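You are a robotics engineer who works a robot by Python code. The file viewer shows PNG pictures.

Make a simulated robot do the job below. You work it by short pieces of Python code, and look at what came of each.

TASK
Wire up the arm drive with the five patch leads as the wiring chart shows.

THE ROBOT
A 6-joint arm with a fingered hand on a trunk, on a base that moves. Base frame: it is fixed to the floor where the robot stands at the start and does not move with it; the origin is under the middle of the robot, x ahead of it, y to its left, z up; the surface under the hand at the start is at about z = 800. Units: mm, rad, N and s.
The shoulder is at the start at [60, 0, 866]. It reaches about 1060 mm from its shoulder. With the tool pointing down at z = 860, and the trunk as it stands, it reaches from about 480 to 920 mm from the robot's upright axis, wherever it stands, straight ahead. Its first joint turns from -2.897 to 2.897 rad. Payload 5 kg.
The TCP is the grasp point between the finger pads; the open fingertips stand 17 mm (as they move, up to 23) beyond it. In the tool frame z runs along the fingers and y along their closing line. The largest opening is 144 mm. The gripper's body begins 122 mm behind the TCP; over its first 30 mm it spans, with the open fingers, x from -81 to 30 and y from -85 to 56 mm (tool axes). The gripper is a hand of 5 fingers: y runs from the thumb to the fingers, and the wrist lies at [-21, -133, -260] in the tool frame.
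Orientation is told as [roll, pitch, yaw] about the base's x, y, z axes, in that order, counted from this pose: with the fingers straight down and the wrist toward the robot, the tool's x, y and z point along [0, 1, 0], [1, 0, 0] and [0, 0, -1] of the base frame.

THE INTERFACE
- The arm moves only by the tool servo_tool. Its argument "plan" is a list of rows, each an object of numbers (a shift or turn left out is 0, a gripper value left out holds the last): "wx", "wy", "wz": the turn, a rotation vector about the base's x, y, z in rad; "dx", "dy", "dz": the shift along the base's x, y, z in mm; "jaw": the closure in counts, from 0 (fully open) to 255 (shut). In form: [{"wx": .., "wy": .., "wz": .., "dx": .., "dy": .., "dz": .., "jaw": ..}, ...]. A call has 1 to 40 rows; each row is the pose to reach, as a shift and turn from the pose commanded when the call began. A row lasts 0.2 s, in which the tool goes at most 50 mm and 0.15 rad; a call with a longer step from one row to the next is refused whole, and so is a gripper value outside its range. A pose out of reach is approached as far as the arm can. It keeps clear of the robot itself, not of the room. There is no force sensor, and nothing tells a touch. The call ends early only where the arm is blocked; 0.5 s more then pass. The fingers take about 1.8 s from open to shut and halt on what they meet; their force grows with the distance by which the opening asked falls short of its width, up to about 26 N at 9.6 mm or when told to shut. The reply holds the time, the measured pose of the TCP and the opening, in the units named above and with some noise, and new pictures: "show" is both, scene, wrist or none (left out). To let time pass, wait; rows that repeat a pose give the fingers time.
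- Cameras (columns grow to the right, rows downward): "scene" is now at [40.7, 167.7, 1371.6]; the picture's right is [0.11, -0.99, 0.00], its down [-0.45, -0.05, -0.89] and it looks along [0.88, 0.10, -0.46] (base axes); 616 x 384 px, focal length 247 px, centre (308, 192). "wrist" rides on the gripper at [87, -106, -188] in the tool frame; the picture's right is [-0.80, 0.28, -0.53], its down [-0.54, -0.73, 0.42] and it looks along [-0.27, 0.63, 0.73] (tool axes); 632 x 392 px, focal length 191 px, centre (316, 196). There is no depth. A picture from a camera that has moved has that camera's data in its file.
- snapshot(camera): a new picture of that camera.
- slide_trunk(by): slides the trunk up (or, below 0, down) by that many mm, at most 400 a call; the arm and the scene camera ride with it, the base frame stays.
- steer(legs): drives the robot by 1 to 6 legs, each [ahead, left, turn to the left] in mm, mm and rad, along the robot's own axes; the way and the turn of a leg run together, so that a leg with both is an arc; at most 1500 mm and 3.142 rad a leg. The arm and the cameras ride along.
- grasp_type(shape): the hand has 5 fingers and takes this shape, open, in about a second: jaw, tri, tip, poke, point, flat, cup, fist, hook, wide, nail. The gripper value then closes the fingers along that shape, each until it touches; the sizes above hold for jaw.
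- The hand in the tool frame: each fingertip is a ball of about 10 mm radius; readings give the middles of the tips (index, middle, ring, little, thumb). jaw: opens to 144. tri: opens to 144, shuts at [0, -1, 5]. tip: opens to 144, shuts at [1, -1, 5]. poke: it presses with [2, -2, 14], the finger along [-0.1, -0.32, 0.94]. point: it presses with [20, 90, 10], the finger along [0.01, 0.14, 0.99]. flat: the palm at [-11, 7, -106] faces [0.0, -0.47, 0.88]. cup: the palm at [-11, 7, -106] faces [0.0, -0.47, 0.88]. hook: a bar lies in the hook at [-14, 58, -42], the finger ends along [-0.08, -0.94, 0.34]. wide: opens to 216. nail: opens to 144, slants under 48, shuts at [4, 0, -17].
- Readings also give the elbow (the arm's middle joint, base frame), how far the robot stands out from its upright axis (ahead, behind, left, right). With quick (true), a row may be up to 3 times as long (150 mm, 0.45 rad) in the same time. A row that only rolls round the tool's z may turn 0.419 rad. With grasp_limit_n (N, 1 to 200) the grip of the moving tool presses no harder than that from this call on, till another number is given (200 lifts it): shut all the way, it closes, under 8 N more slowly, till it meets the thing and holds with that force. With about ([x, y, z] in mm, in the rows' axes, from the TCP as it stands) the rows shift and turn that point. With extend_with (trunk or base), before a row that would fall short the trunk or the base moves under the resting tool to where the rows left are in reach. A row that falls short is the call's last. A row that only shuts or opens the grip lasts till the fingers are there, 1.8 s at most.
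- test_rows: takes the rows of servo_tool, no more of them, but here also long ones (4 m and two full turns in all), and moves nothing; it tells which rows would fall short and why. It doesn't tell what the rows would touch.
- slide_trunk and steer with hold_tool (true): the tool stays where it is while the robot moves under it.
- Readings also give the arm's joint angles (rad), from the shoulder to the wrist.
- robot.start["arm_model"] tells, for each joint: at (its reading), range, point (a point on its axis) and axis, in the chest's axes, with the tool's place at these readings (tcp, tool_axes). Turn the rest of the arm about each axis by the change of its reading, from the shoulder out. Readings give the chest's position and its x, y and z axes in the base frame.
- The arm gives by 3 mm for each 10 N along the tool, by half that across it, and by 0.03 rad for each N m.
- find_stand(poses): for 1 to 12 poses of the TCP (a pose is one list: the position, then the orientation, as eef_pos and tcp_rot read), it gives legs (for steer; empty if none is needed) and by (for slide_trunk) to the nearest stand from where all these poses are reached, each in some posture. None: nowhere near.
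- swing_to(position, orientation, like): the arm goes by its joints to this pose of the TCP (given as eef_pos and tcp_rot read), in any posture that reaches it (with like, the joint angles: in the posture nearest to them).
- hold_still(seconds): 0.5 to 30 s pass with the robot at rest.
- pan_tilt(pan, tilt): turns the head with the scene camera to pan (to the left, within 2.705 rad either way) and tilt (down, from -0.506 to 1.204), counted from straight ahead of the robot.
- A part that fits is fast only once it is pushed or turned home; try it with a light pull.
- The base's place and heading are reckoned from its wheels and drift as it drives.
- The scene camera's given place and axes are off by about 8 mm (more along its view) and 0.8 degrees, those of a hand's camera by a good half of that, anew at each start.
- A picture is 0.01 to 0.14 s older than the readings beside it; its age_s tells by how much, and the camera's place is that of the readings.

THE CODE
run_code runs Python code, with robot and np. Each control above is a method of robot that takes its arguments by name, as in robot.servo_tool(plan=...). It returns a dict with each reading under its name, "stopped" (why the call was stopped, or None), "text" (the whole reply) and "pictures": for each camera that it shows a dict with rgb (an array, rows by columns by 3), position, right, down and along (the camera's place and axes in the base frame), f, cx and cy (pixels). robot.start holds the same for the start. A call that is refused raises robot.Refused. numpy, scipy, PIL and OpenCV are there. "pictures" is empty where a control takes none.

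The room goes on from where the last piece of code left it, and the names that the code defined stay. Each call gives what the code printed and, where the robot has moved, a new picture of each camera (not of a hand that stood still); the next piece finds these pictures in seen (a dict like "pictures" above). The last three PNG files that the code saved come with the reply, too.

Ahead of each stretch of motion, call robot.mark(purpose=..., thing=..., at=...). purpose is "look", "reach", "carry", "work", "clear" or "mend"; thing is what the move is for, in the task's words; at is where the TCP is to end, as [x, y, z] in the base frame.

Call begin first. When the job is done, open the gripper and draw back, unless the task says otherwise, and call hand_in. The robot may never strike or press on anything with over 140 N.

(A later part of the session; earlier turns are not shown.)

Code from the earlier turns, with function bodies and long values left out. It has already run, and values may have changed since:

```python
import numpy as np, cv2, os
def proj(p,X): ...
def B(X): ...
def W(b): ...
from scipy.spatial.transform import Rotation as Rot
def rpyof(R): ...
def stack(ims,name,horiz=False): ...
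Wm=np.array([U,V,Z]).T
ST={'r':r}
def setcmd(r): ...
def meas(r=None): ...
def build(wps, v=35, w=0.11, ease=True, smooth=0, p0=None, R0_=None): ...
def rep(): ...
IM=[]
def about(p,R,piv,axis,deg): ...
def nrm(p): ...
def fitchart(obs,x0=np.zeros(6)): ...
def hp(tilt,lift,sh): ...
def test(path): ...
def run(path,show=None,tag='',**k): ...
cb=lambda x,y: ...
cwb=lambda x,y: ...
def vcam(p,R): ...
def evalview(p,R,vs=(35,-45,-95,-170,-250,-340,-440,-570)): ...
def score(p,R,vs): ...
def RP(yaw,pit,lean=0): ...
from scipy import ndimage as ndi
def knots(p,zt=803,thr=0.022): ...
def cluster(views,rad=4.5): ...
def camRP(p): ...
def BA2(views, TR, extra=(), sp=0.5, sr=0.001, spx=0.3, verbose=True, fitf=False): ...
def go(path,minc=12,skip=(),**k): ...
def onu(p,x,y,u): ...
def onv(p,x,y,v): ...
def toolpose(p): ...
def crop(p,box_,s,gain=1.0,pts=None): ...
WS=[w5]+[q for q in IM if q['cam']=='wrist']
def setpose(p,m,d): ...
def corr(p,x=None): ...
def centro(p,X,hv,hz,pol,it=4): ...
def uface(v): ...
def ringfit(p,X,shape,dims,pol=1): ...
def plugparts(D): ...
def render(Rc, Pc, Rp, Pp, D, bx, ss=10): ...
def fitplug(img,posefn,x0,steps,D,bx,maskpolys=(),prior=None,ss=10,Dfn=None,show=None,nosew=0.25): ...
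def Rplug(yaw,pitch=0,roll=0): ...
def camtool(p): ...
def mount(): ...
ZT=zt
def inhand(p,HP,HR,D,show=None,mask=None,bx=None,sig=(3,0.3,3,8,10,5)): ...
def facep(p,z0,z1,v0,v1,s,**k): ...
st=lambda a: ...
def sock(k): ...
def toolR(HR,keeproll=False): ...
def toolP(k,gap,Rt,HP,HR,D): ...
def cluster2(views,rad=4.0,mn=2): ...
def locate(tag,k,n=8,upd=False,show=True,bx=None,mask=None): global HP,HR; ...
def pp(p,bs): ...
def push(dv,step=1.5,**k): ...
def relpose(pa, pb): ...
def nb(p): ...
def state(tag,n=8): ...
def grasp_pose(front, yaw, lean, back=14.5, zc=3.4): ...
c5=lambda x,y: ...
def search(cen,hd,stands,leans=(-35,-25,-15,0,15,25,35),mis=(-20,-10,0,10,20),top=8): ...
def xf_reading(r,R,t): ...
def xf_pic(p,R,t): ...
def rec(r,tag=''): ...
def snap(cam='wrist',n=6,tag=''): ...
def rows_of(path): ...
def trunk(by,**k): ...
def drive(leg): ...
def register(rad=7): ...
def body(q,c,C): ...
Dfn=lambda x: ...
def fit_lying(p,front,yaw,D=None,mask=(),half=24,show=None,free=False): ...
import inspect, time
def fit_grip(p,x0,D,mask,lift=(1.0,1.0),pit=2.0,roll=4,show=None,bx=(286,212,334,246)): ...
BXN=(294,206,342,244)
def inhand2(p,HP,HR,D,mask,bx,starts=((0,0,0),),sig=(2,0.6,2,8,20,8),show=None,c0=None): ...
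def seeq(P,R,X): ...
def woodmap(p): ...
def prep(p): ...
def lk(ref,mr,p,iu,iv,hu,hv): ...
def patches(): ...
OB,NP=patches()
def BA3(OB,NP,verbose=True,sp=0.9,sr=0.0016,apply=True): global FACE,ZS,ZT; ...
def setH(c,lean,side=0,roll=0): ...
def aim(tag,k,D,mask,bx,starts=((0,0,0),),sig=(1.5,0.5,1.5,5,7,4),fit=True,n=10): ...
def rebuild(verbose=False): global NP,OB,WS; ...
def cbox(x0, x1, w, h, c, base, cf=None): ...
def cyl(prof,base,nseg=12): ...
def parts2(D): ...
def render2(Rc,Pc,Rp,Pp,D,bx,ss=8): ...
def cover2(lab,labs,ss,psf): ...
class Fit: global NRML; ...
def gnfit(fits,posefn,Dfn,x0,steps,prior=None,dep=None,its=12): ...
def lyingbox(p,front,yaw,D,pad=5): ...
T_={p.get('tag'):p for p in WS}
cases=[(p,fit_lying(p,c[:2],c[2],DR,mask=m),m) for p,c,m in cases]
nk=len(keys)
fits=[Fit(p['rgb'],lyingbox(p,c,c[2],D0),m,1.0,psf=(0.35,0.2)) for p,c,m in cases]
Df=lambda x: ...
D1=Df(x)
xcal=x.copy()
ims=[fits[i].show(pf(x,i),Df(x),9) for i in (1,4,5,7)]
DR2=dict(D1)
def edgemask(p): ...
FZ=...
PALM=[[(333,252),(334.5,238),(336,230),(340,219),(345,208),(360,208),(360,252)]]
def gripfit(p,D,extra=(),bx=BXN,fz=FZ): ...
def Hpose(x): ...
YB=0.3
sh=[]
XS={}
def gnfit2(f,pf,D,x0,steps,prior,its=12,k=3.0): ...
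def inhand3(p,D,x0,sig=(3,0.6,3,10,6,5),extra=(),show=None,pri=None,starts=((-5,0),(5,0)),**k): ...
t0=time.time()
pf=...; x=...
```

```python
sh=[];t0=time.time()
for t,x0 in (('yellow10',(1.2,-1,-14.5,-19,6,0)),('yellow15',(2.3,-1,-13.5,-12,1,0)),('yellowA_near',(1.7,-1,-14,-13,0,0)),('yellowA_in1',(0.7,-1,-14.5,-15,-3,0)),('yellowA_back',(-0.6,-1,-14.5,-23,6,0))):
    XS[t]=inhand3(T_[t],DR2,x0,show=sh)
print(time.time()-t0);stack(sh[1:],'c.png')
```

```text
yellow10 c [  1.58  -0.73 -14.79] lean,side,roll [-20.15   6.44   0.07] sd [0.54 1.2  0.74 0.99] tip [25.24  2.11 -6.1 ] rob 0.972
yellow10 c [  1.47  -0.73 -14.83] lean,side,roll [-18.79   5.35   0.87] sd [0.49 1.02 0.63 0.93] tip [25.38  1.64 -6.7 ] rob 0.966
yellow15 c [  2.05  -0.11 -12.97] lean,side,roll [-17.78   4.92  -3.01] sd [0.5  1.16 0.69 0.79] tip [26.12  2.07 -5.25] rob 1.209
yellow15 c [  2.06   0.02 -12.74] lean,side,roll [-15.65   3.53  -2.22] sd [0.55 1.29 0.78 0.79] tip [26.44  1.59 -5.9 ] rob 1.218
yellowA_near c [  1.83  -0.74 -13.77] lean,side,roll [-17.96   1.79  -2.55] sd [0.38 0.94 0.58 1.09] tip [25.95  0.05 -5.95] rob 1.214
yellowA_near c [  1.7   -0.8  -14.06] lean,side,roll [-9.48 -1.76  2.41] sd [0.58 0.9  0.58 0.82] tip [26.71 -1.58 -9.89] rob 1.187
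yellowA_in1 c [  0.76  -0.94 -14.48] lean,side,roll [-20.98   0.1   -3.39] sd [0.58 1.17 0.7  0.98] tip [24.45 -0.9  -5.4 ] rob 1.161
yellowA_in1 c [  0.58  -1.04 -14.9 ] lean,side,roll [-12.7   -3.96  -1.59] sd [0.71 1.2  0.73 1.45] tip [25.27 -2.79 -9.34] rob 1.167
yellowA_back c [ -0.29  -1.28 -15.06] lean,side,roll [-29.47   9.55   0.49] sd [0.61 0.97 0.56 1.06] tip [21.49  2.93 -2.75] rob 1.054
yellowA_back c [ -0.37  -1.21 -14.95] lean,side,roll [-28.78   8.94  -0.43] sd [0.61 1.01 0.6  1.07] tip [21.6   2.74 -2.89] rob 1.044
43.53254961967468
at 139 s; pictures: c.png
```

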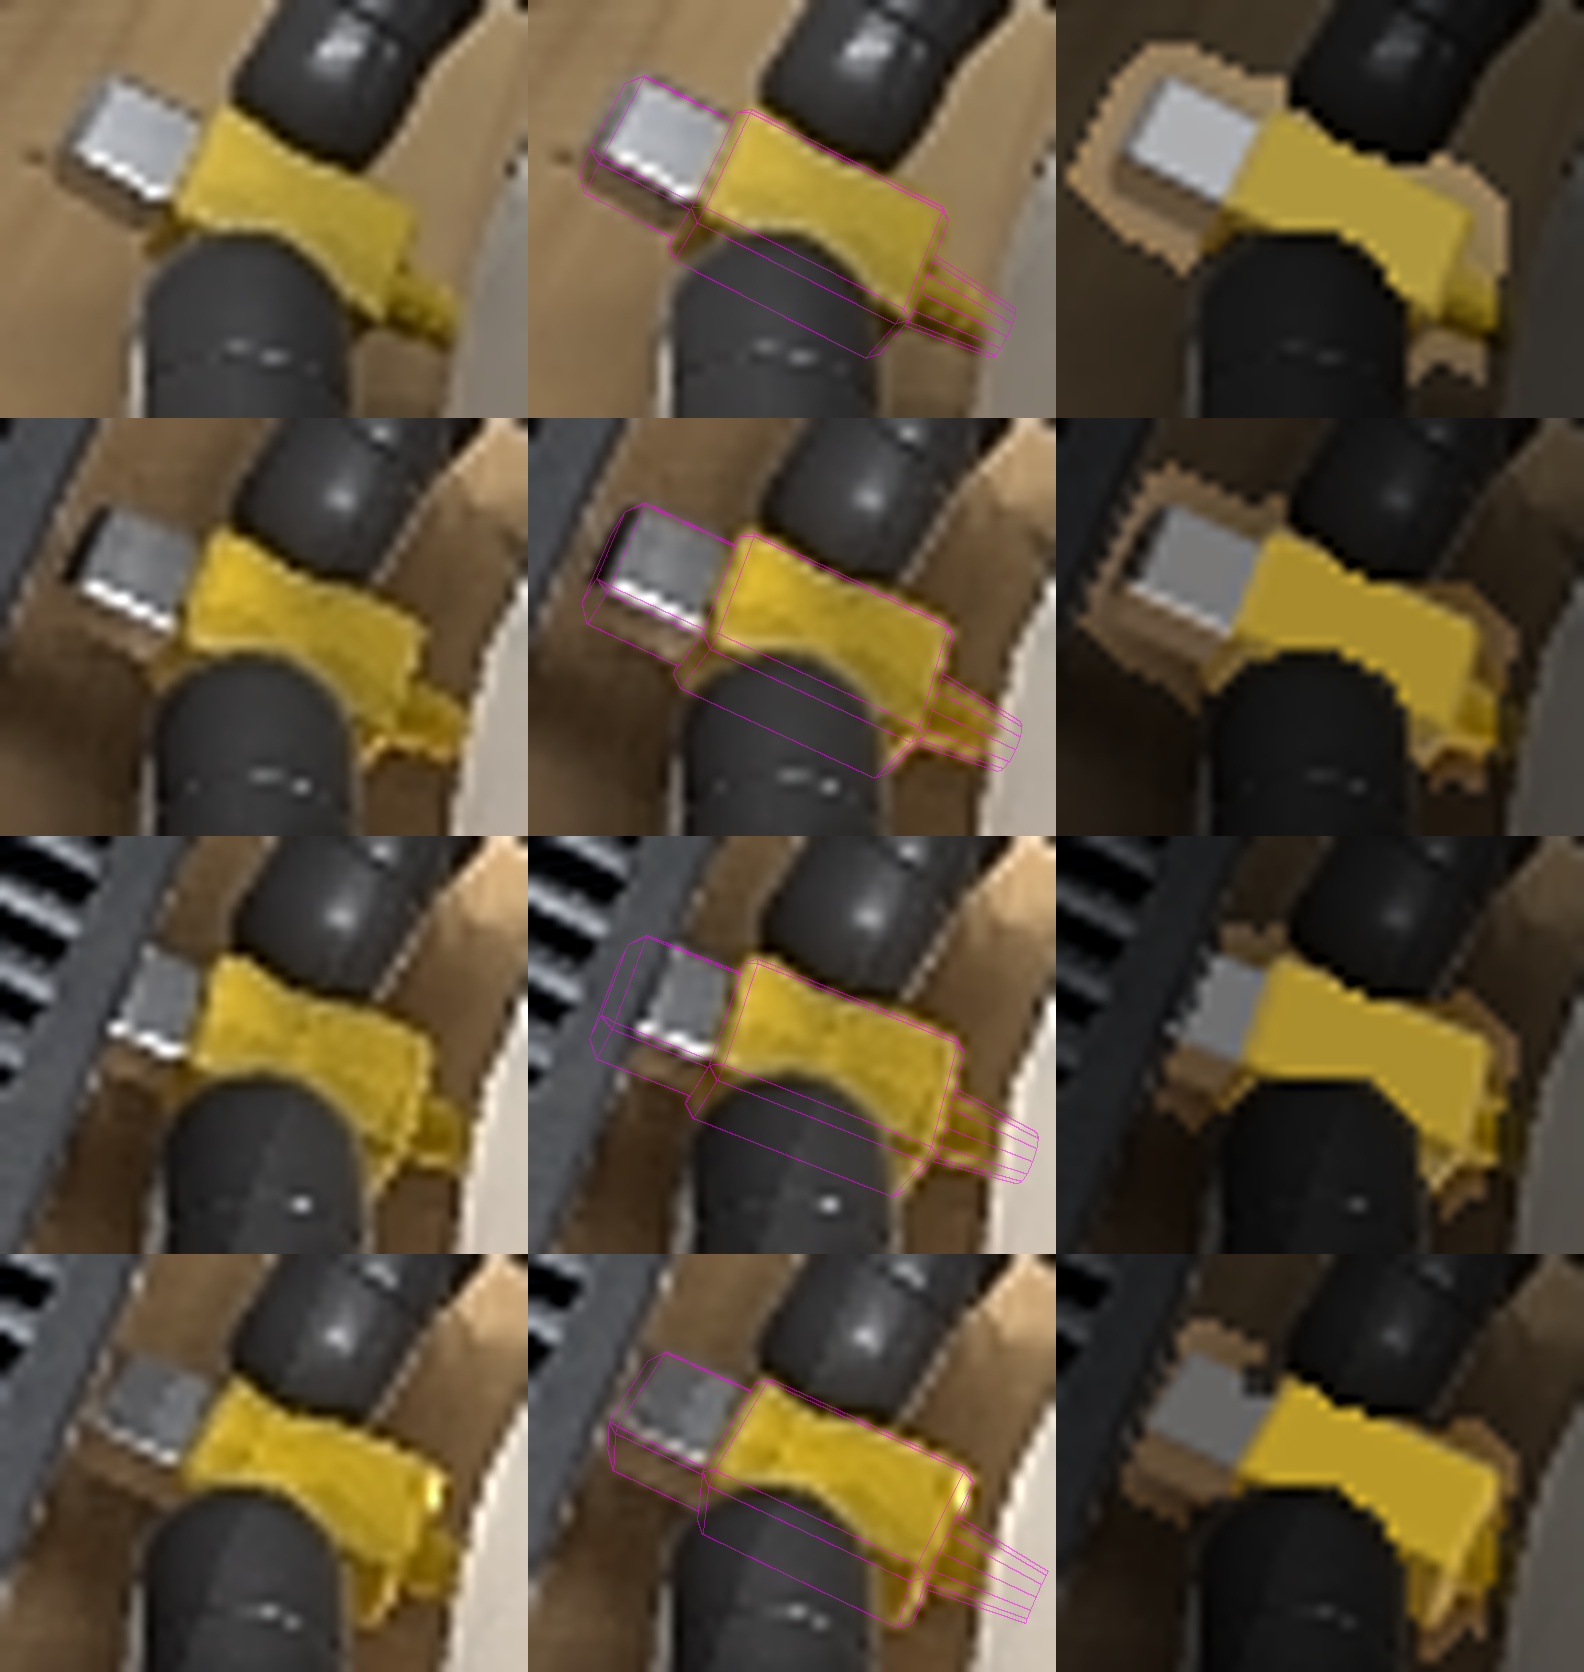

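```python
xb=inhand3(T_['yellowA_back'],DR2,(-0.4,-1,-14.8,-27.5,8,0),sig=(3,0.6,3,0.7,6,2),starts=((0,0),))
HP,HR=Hpose(xb);D=DR2;Rt=toolR(HR,keeproll=True);print(Rt@HR, rpyof(Wm@Rt) if 0 else '')
Pn=toolP('INA',7,Rt,HP,HR,DR2)-[0.3,1.2,-0.3];print(Pn,ST['p'])
path=build([(Pn+[-1.5,0,0],Rt,255,8)],w=0.07)
go(path,skip=('dev',))
def aim(tag,k,D,x0,sig=(3,0.6,3,2,6,2),starts=((0,0),),n=10,extra=(),**kw):
    w=snap('wrist',n,tag=tag);rebuild();tp,tR=camtool(w);e_=B(ST['r']['eef_pos'])
    print('BA',tp,'BA-cmd',tp-ST['p'],'eef-cmd',e_-ST['p'],'rot',Rot.from_matrix(tR@ST['R'].T).as_rotvec(degrees=True),'obs',(OB[:,0]==len(WS)-1).sum(),'w',ST['r']['width'],ST['r']['fingertips'][0],ST['r']['fingertips'][4])
    sh=[];x=inhand3(w,D,x0,sig,extra,sh,starts=starts,**kw)
    for nm,xx in (('held',x0),('refit',x)):
        P_,R_=Hpose(np.array(xx,float));Rb_=tR@R_;print(nm,'tip-sock',tp+tR@(P_+R_[:,0]*D['nl'])-sock(k),'yaw %.1f up %.1f roll %.1f'%(np.degrees(np.arctan2(Rb_[1,0],Rb_[0,0])),np.degrees(np.arcsin(Rb_[2,0])),np.degrees(np.arcsin(Rb_[2,1]))))
    stack(sh+[crop(w,(262,195,368,255),15,1.4,pts=pp(w,[sock(k),tp+tR@(P_+R_[:,0]*D['nl'])]))],'a.png');return w,x
w,xb2=aim('yellowA_near2','INA',DR2,xb,sig=(3,0.6,3,5,6,3),starts=((-4,0),(4,0)))
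```

```text
yellowA_back c [ -0.33  -1.15 -14.96] lean,side,roll [-27.88   8.25   0.4 ] sd [0.59 0.56 0.44 0.92] tip [21.86  2.49 -3.22] rob 1.049
[[ 1.    0.01  0.  ]
 [-0.01  1.   -0.  ]
 [-0.   -0.    1.  ]] 
[ 693.07 -222.99  828.87] [ 690.43 -225.47  828.15]
rows 7 maxdq 0.12 qend [-0.74  0.74  0.    1.99 -1.43  1.04  3.03] bad [(6, np.float64(0.0), [-0.74, 0.74, 0.0, 1.99, -1.43, 1.04, 3.03])] {}
NOT RUN every row is in reach
fingertips at the last pose, as now bent (base frame): [[655.0, 320.0, 844.0], [614.0, 293.0, 897.0], [596.0, 274.0, 894.0], [584.0, 261.0, 892.0], [630.0, 339.0, 846.0]]
BA [ 690.43 -224.3   827.32] BA-cmd [-0.    1.17 -0.83] eef-cmd [-1.48  0.83 -1.95] rot [-0.29 -0.27  0.01] obs 64 w 9.9 [3.8, 14.8, -16.7] [5.4, -18.3, -17.9]
yellowA_near2 c [ -0.3   -1.26 -15.13] lean,side,roll [-29.39   9.42   1.52] sd [0.61 1.01 0.58 0.96] tip [21.5   2.89 -2.85] rob 1.092
yellowA_near2 c [ -0.22  -1.34 -15.28] lean,side,roll [-29.18   9.19   1.22] sd [0.62 0.93 0.56 1.01] tip [21.65  2.71 -3.07] rob 1.089
held tip-sock [-6.86 -4.95 -7.63] yaw -8.6 up -18.4 roll -2.5
refit tip-sock [-7.09 -5.26 -7.93] yaw -9.8 up -19.7 roll -2.2
at 139 s; pictures: scene, wrist, a.png
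```

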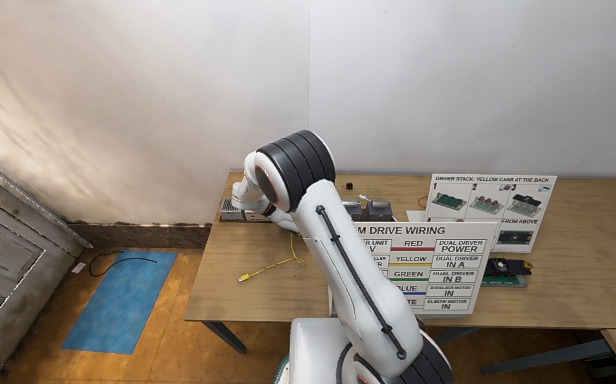

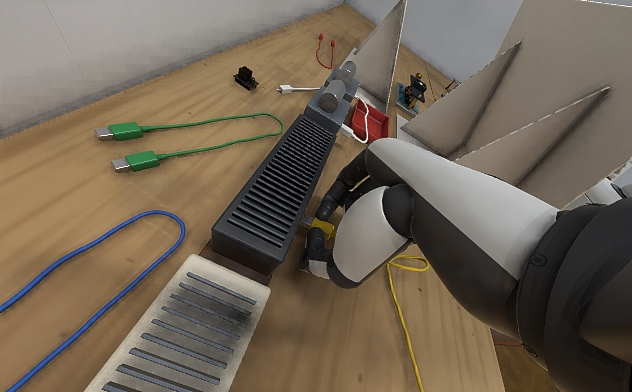

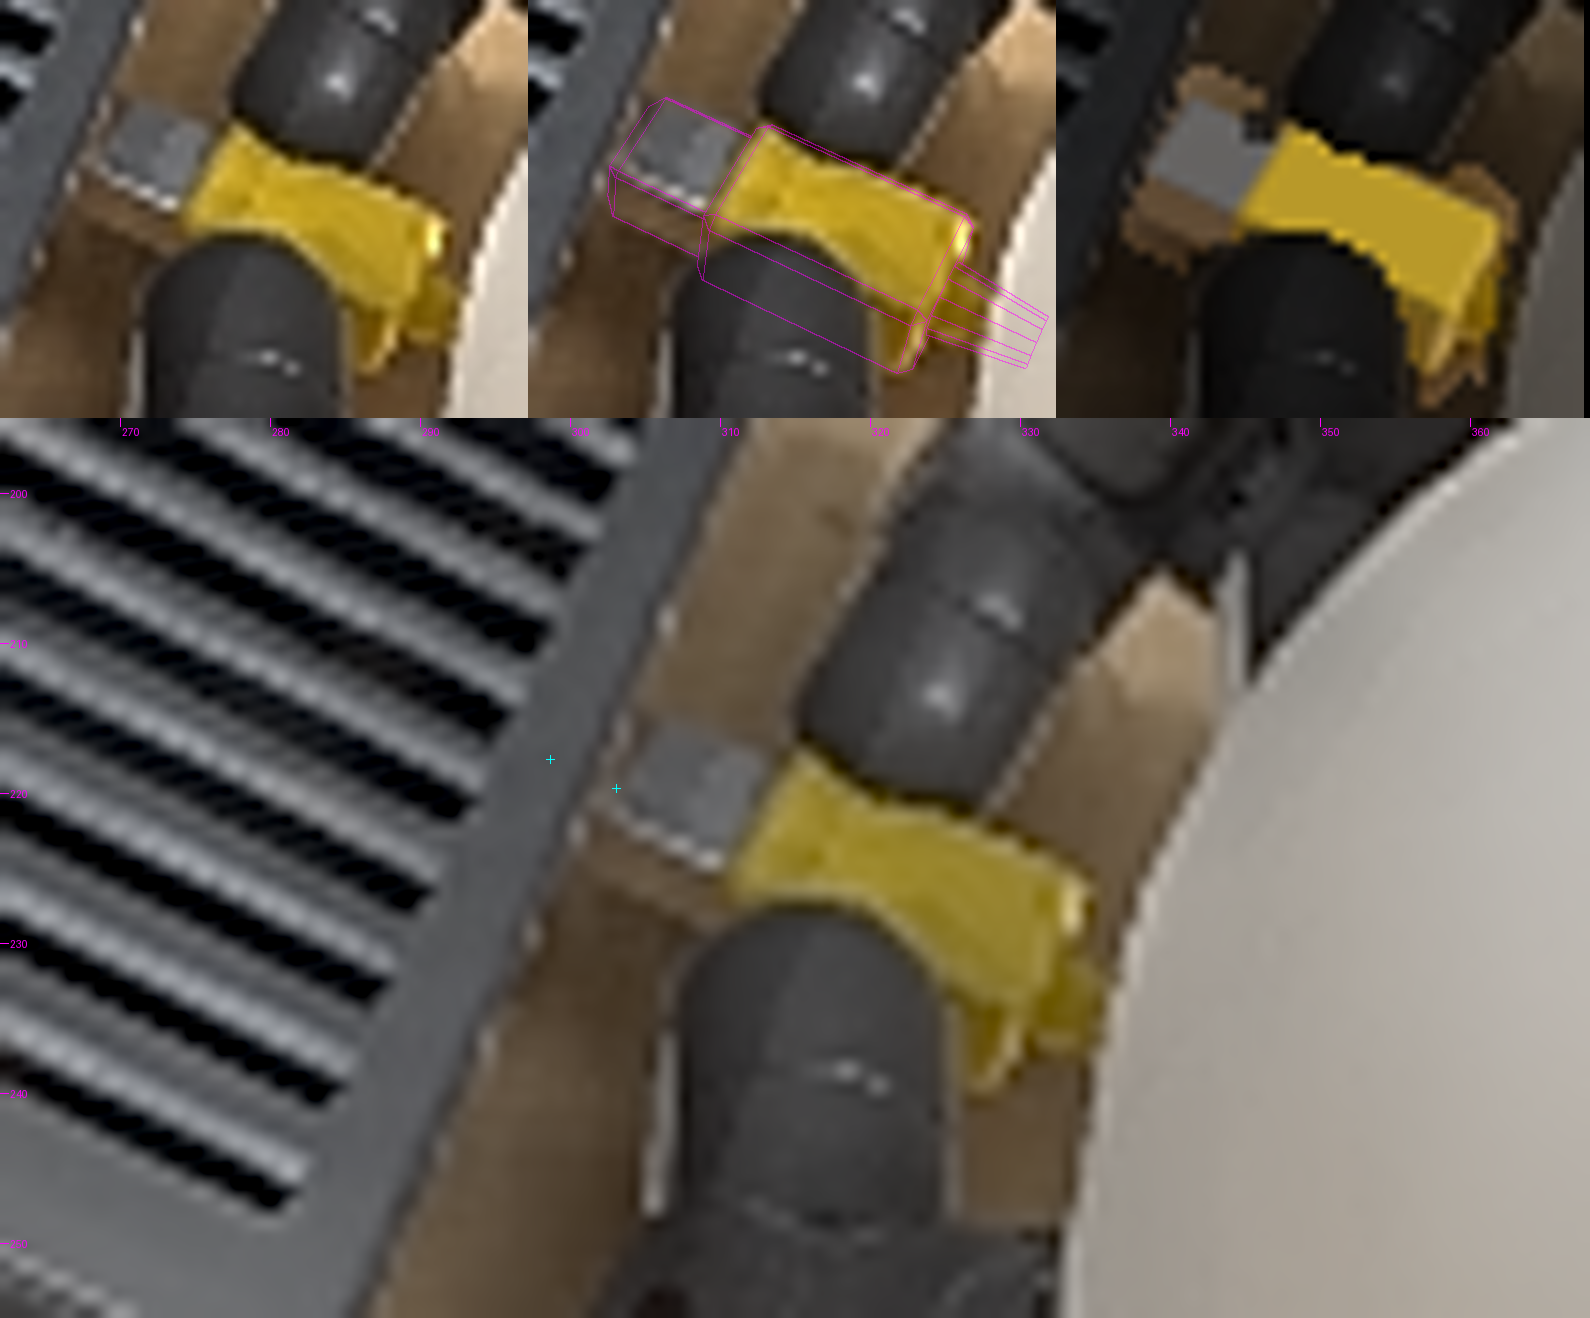

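```python
xb=np.array([-0.3,-1.2,-15.0,-28.0,8.3,0.6]);HP,HR=Hpose(xb)
Rt=toolR(Hpose(np.r_[xb[:3],-25.5,6.0,1.5])[1],keeproll=True)
Pn=toolP('INA',7.5,Rt,HP,HR,DR2)-[0.3,1.2,-0.3];print(Pn,ST['p'])
go(build([(Pn,Rt,255,8)],w=0.07),skip=('dev',))
w,xb2=aim('yellowA_near3','INA',DR2,xb,sig=(3,0.6,3,5,6,3),starts=((-4,0),(4,0)))
```

```text
[ 692.04 -222.58  829.64] [ 690.43 -225.47  828.15]
rows 6 maxdq 0.11 qend [-0.73  0.76  0.    1.93 -1.35  1.1   2.92] bad [] {}
t 140.5 pos [ 691.92 -222.09  829.4 ] err [-0.12  0.49 -0.24] rot err(deg) [ 0.1  -0.37 -0.17] w 9.9 q [-0.737, 0.756, 0.0, 1.936, -1.358, 1.098, 2.937]
BA [ 692.08 -220.86  828.92] BA-cmd [ 0.04  1.72 -0.73] eef-cmd [-0.12  0.49 -0.24] rot [ 0.01 -0.32 -0.19] obs 33 w 9.9 [3.8, 14.8, -16.7] [4.4, -17.0, -18.9]
yellowA_near3 c [ -0.19  -0.86 -14.96] lean,side,roll [-28.27   8.18   3.92] sd [0.4  0.87 0.55 0.95] tip [21.93  2.75 -3.07] rob 1.370
yellowA_near3 c [ -0.19  -0.86 -14.96] lean,side,roll [-28.2    8.16   3.86] sd [0.42 0.84 0.52 0.95] tip [21.94  2.74 -3.09] rob 1.371
held tip-sock [-7.84  0.51 -0.3 ] yaw -2.9 up -2.1 roll -1.2
refit tip-sock [-7.69  0.24 -0.38] yaw -2.8 up -2.3 roll 2.0
at 140 s; pictures: scene, wrist, a.png
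```

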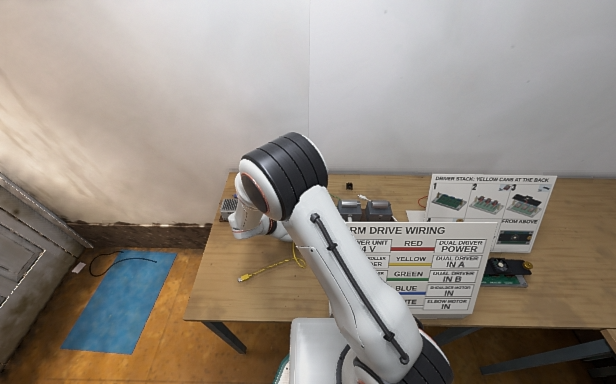

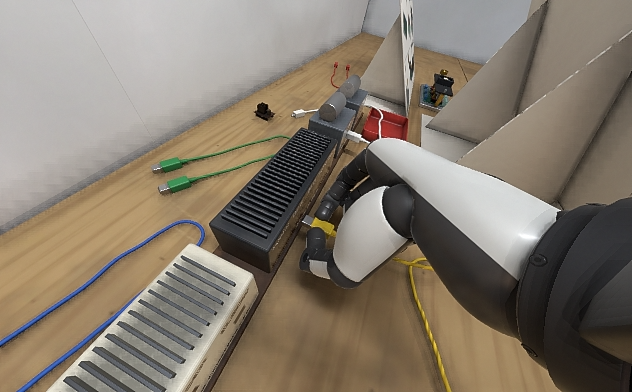

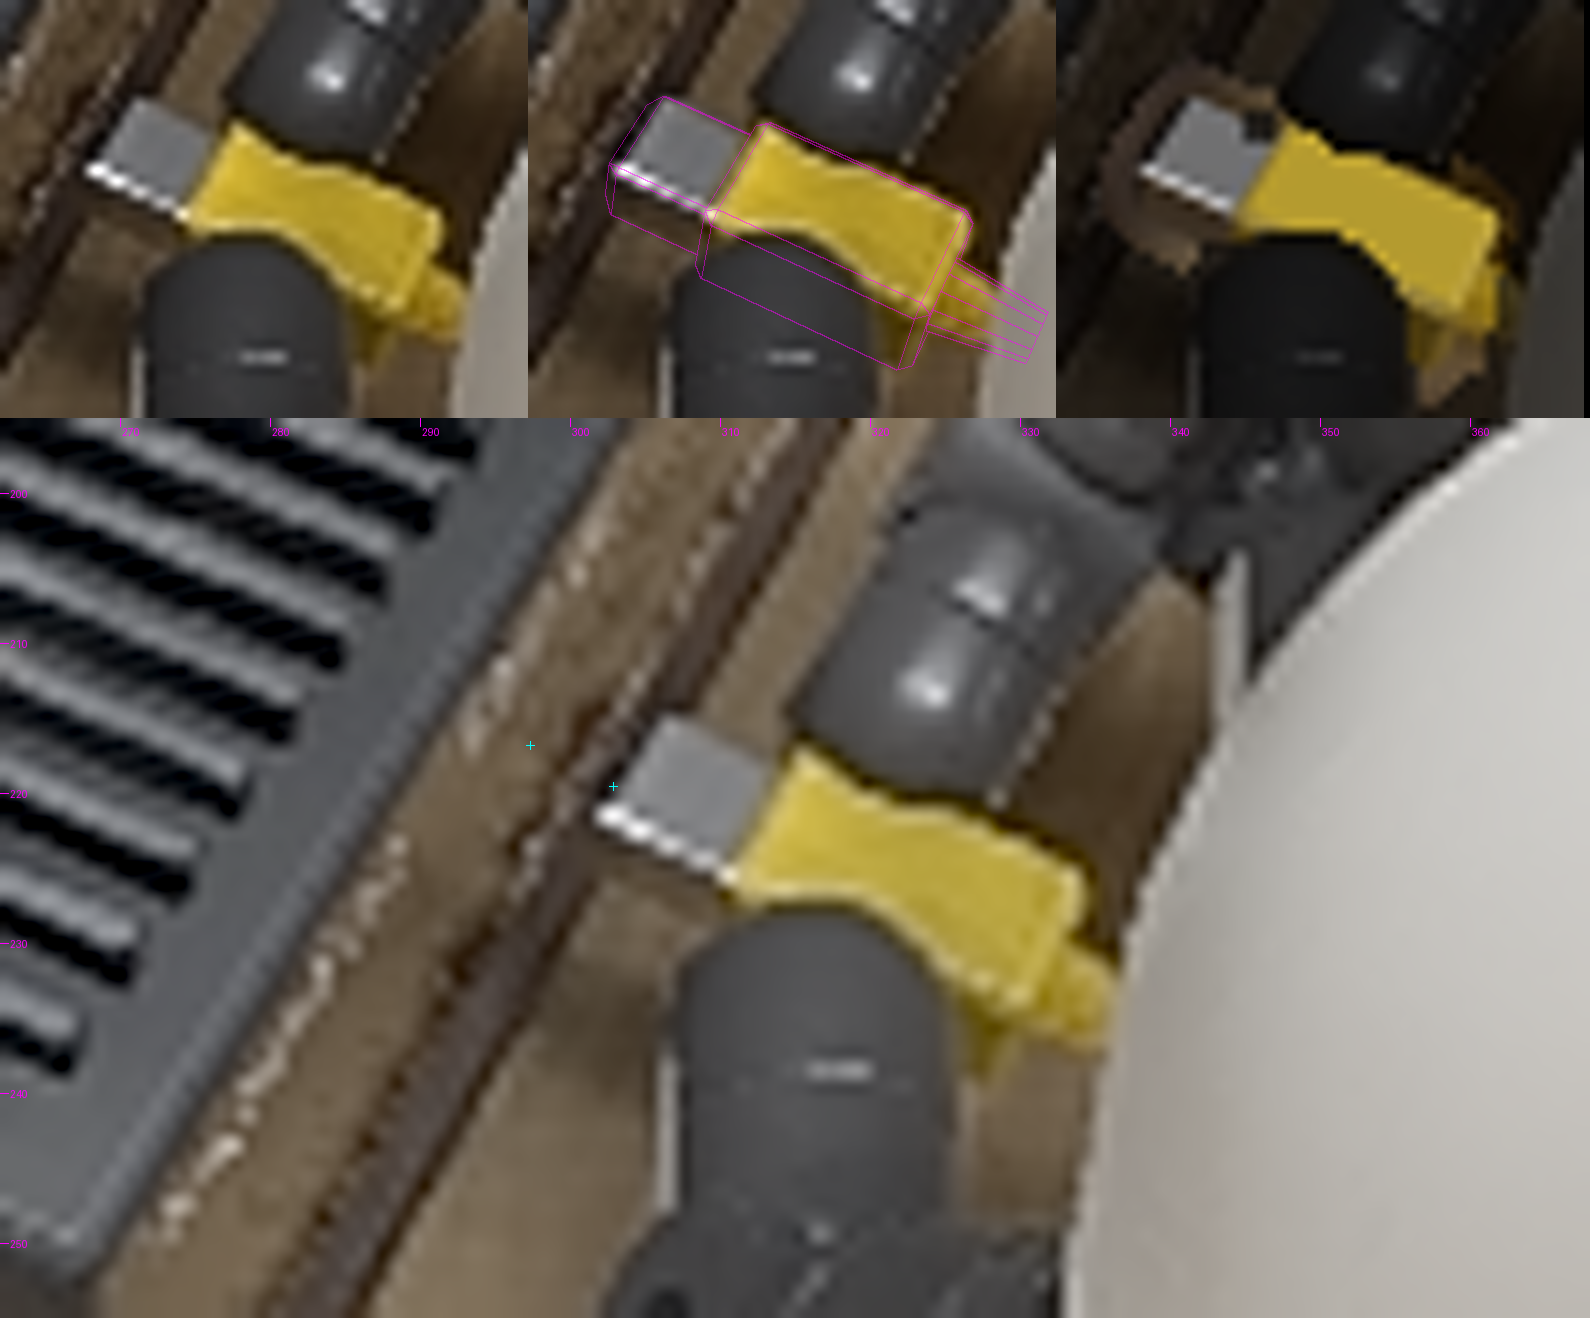

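```python
xb=xb2.copy()
robot.mark(purpose='work',thing='push the yellow plug into DUAL DRIVER IN A',at=W(ST['p']+[20,0,0]).tolist())
p0=ST['p'].copy()
run([(p0+[x,-0.3,0.5],ST['R'],255) for x in (2.5,5,6.7,8.2,9.6,11.0)])
w,xb2=aim('yellowA_in2','INA',DR2,xb,sig=(3,0.6,3,4,6,3))
```

```text
t 141.9 pos [ 700.9  -222.16  829.3 ] err [-2.14  0.73 -0.84] rot err(deg) [-0.03 -0.27 -0.11] w 9.8 q [-0.721, 0.766, 0.0, 1.909, -1.358, 1.101, 2.915]
BA [ 701.94 -221.86  829.33] BA-cmd [-1.09  1.02 -0.82] eef-cmd [-2.14  0.73 -0.84] rot [ 0.04 -0.24 -0.16] obs 43 w 9.8 [3.8, 14.8, -16.7] [4.4, -17.0, -18.9]
yellowA_in2 c [ -0.63  -0.74 -14.99] lean,side,roll [-28.61   6.7    3.43] sd [0.53 0.85 0.51 0.85] tip [21.49  2.22 -2.92] rob 1.371
held tip-sock [ 2.18 -0.75  0.05] yaw -2.7 up -2.4 roll 2.1
refit tip-sock [ 1.8  -0.27 -0.3 ] yaw -1.3 up -2.8 roll 1.6
at 142 s; pictures: scene, wrist, a.png
```

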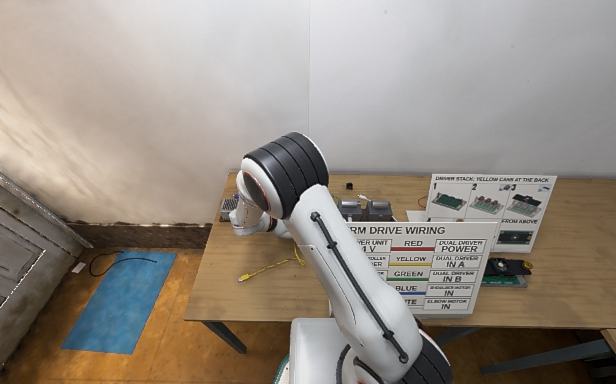

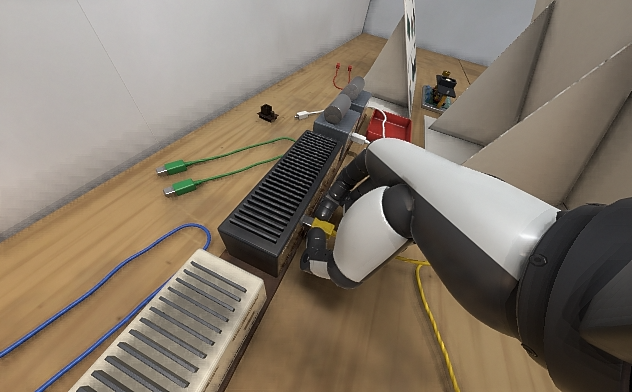

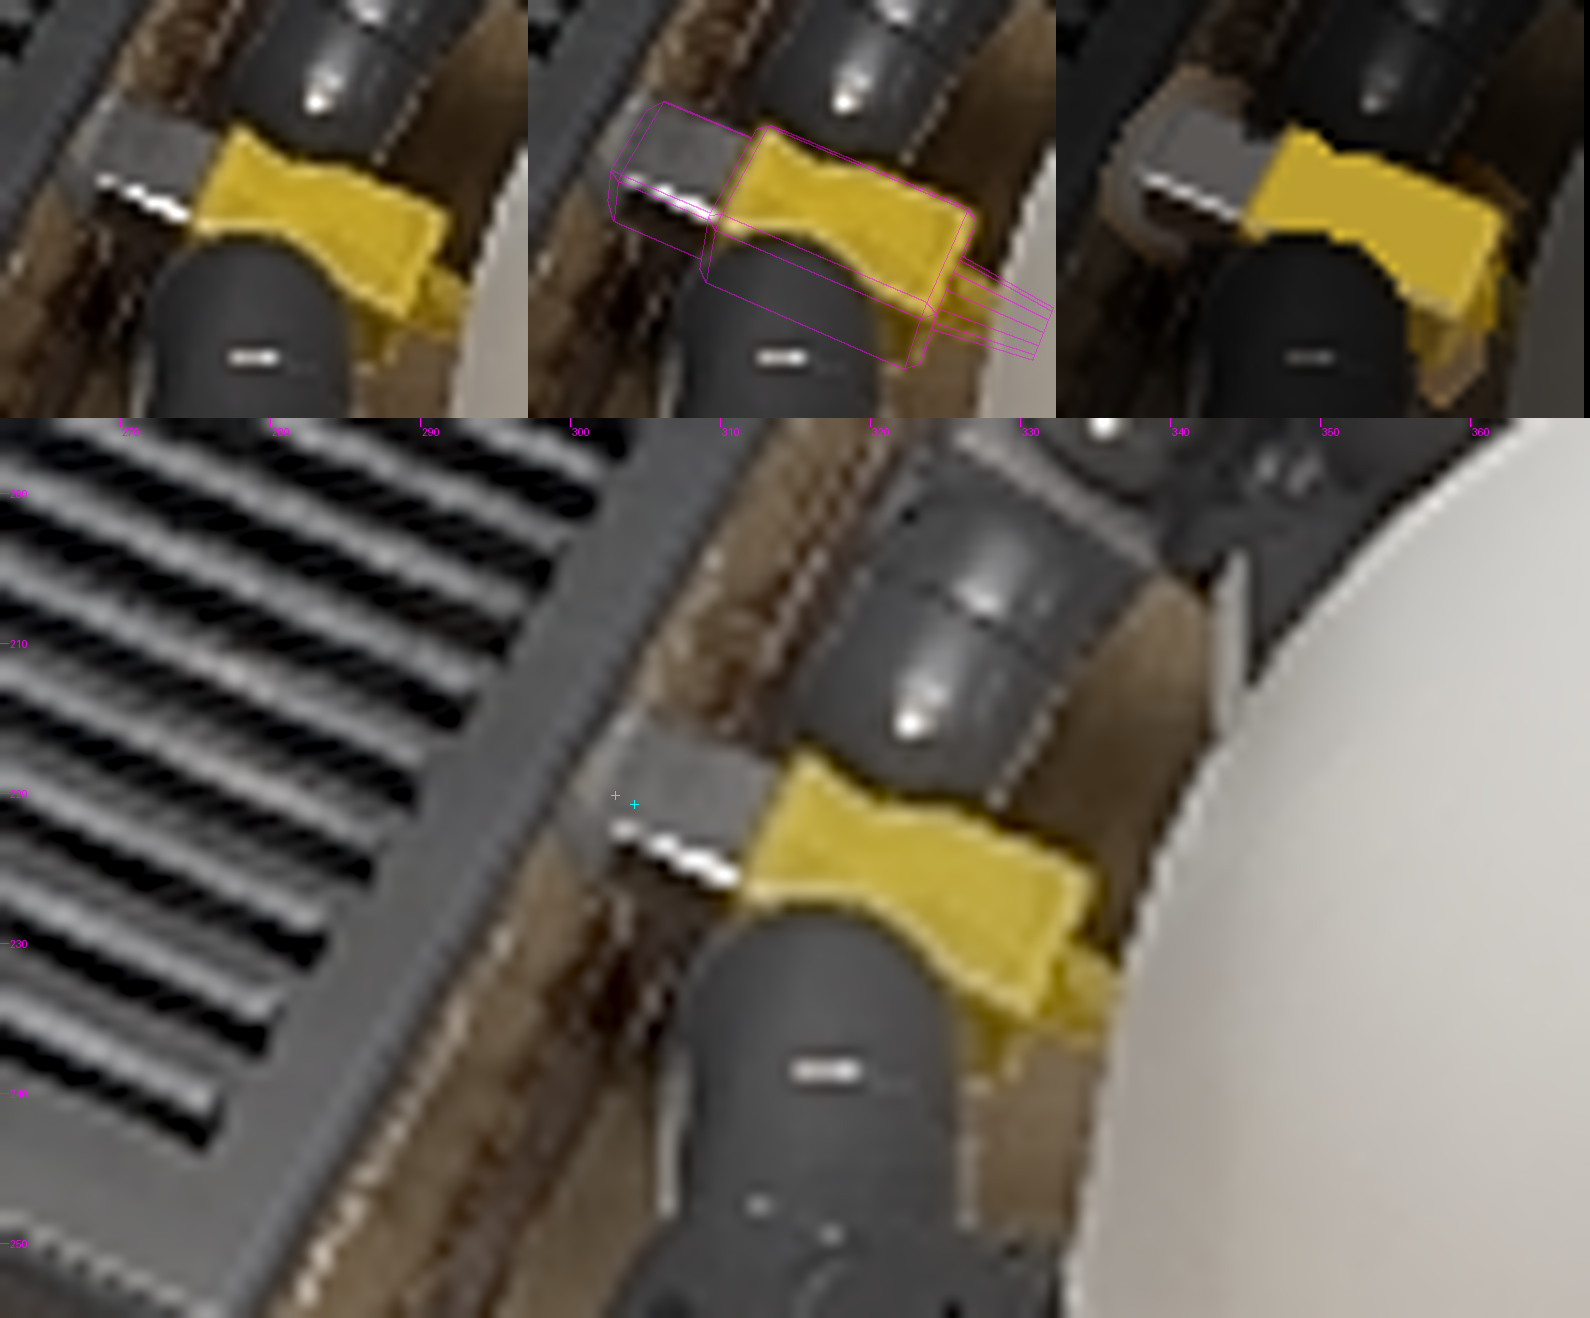

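```python
push([7,0,0],step=1.4)
w,xb2=aim('yellowA_in3','INA',DR2,xb2,sig=(3,0.6,3,3,6,3))
```

```text
t 142.9 pos [ 704.44 -223.99  827.9 ] err [-5.6  -1.11 -2.24] rot err(deg) [-0.07 -0.45 -0.91] w 9.9 q [-0.716, 0.775, 0.0, 1.897, -1.353, 1.107, 2.913]
BA [ 704.7  -223.98  828.39] BA-cmd [-5.34 -1.09 -1.75] eef-cmd [-5.6  -1.11 -2.24] rot [-0.06 -0.33 -1.  ] obs 40 w 9.9 [9.3, 14.0, -16.5] [4.1, -16.3, -18.6]
yellowA_in3 c [ -0.29  -0.74 -15.1 ] lean,side,roll [-28.43   1.42   5.11] sd [0.74 1.64 0.99 1.08] tip [22.02 -0.11 -3.03] rob 1.644
held tip-sock [ 4.54 -2.61 -1.19] yaw -2.1 up -2.7 roll 1.5
refit tip-sock [ 4.77 -0.25 -0.93] yaw 3.2 up -2.7 roll 3.5
at 143 s; pictures: scene, wrist, a.png
```

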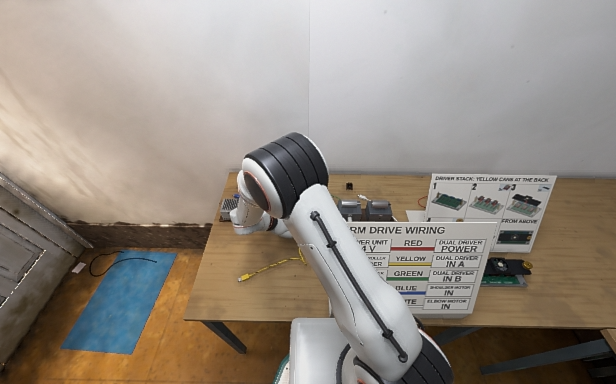

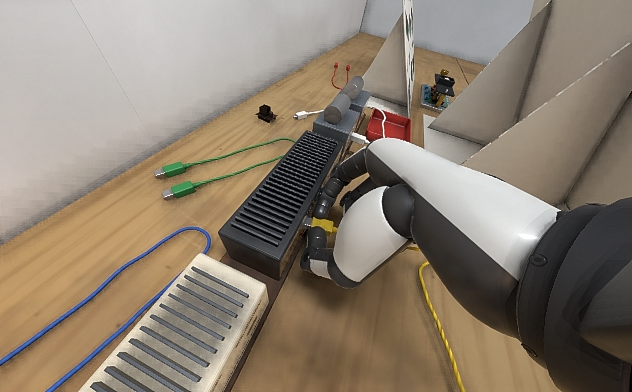

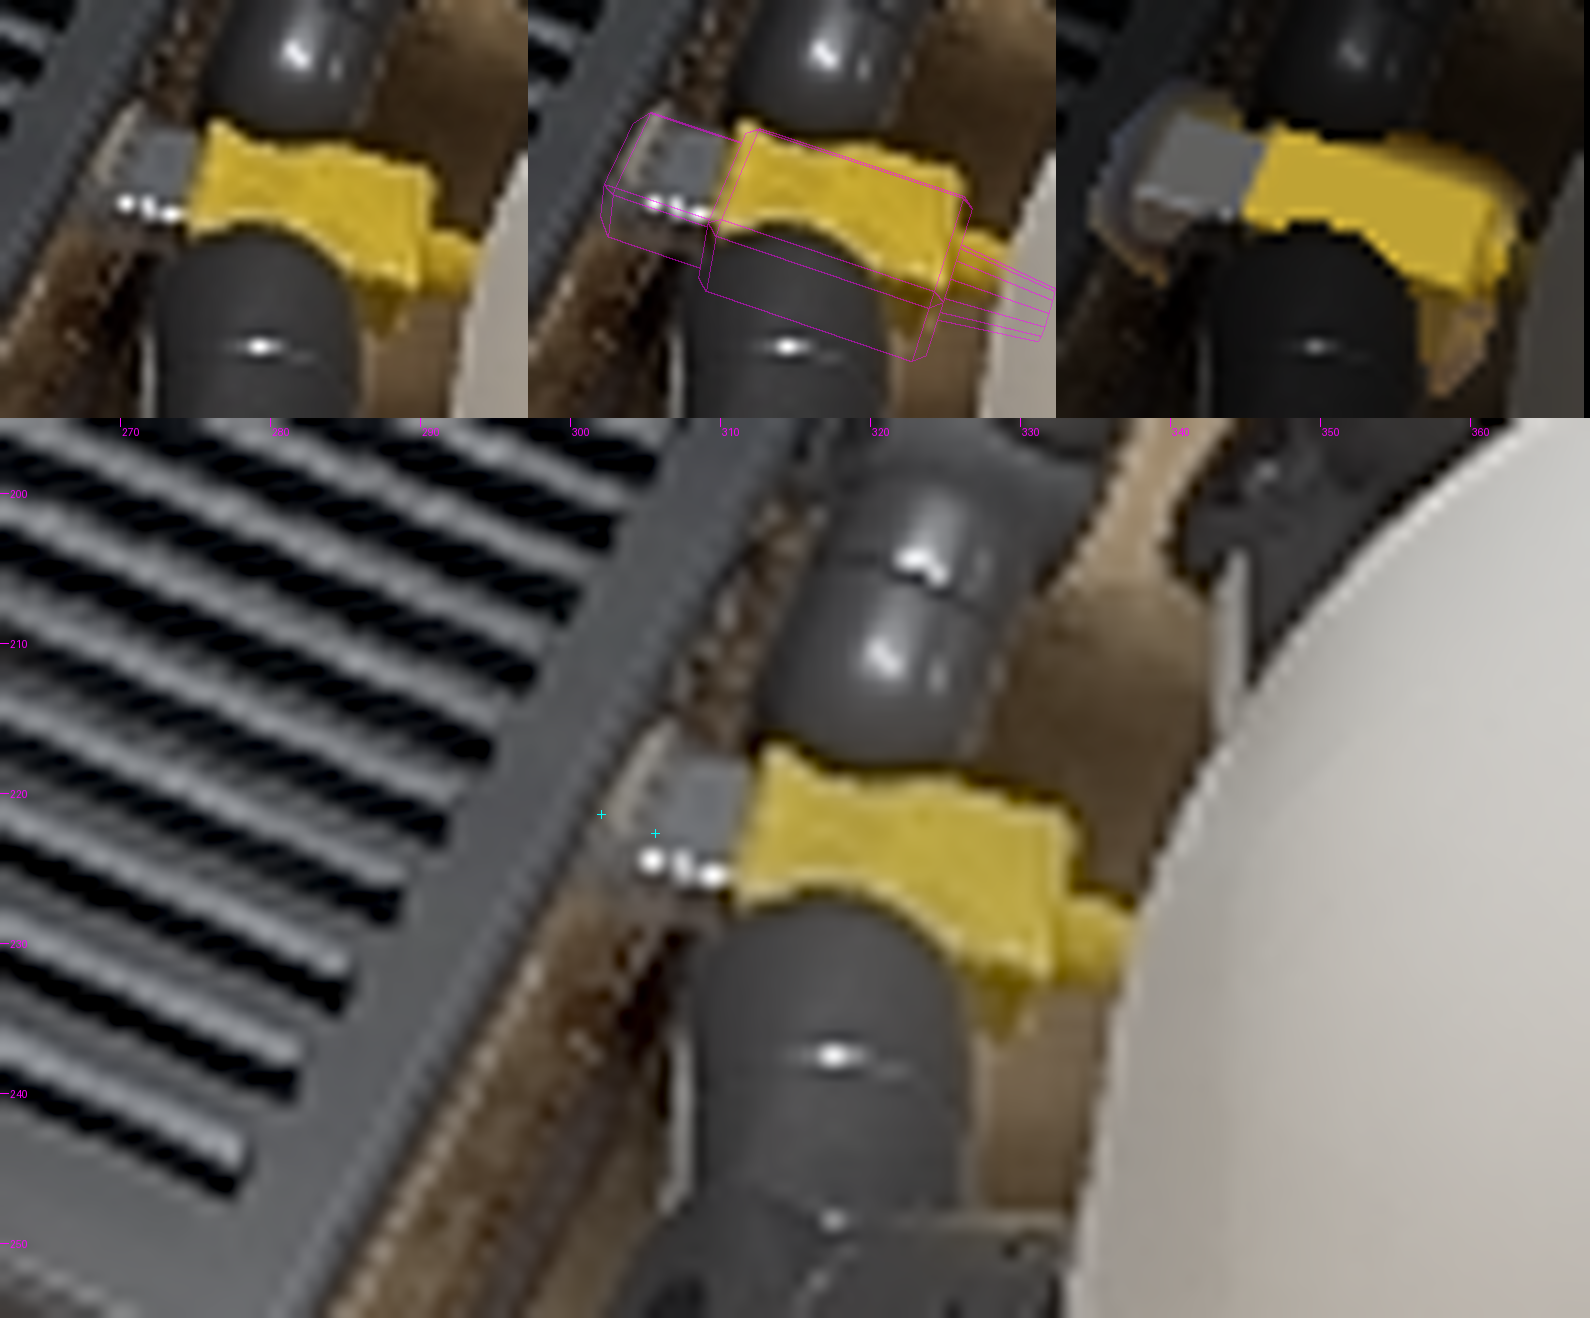

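```python
sh=[];DRs=dict(DR2);DRs['nl']=7.0
x3=inhand3(w,DRs,(1,0.5,-15,-28,-7,2),sig=(3,1.2,3,5,8,4),extra=[[(294,206),(310,206),(307,218),(304,226),(303,244),(294,244)]],show=sh,starts=((-3,0),(3,0)))
tp,tR=camtool(w);P_,R_=Hpose(x3);Rb_=tR@R_;print('front-sock',tp+tR@P_-sock('INA'),'tip',tp+tR@(P_+R_[:,0]*12.4)-sock('INA'),'yaw %.1f up %.1f roll %.1f'%(np.degrees(np.arctan2(Rb_[1,0],Rb_[0,0])),np.degrees(np.arcsin(Rb_[2,0])),np.degrees(np.arcsin(Rb_[2,1]))))
print(ST['r']['fingertips'],IM[-2]['r']['fingertips'])
stack([sh[0],crop(IM[-2],(290,130,420,290),6,1.3),],'a.png');stack([crop(IM[-2],(290,130,420,290),6,1.3),crop(w,(290,130,420,290),6,1.3)],'b.png',True)
```

```text
yellowA_in3 c [  1.83  -0.41 -16.87] lean,side,roll [-24.7   -5.41   2.65] sd [0.87 1.32 0.78 0.91] tip [19.92 -2.29 -8.55] rob 1.010
yellowA_in3 c [  1.54   0.   -16.28] lean,side,roll [-24.15  -5.74   2.32] sd [0.8  1.25 0.77 0.99] tip [19.7  -2.   -8.14] rob 1.014
front-sock [-6.56  0.29  2.71] tip [5.64 2.5  2.95] yaw 10.3 up 1.1 roll 0.8
[[9.3, 14.0, -16.5], [-12.2, -3.5, -82.8], [-36.2, -5.6, -93.0], [-53.1, -7.2, -101.0], [4.1, -16.3, -18.6]] [[3.8, 14.8, -16.7], [-12.2, -3.5, -82.8], [-36.2, -5.6, -93.0], [-53.1, -7.2, -101.0], [4.4, -17.0, -18.9]]
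at 143 s; pictures: a.png, b.png
```

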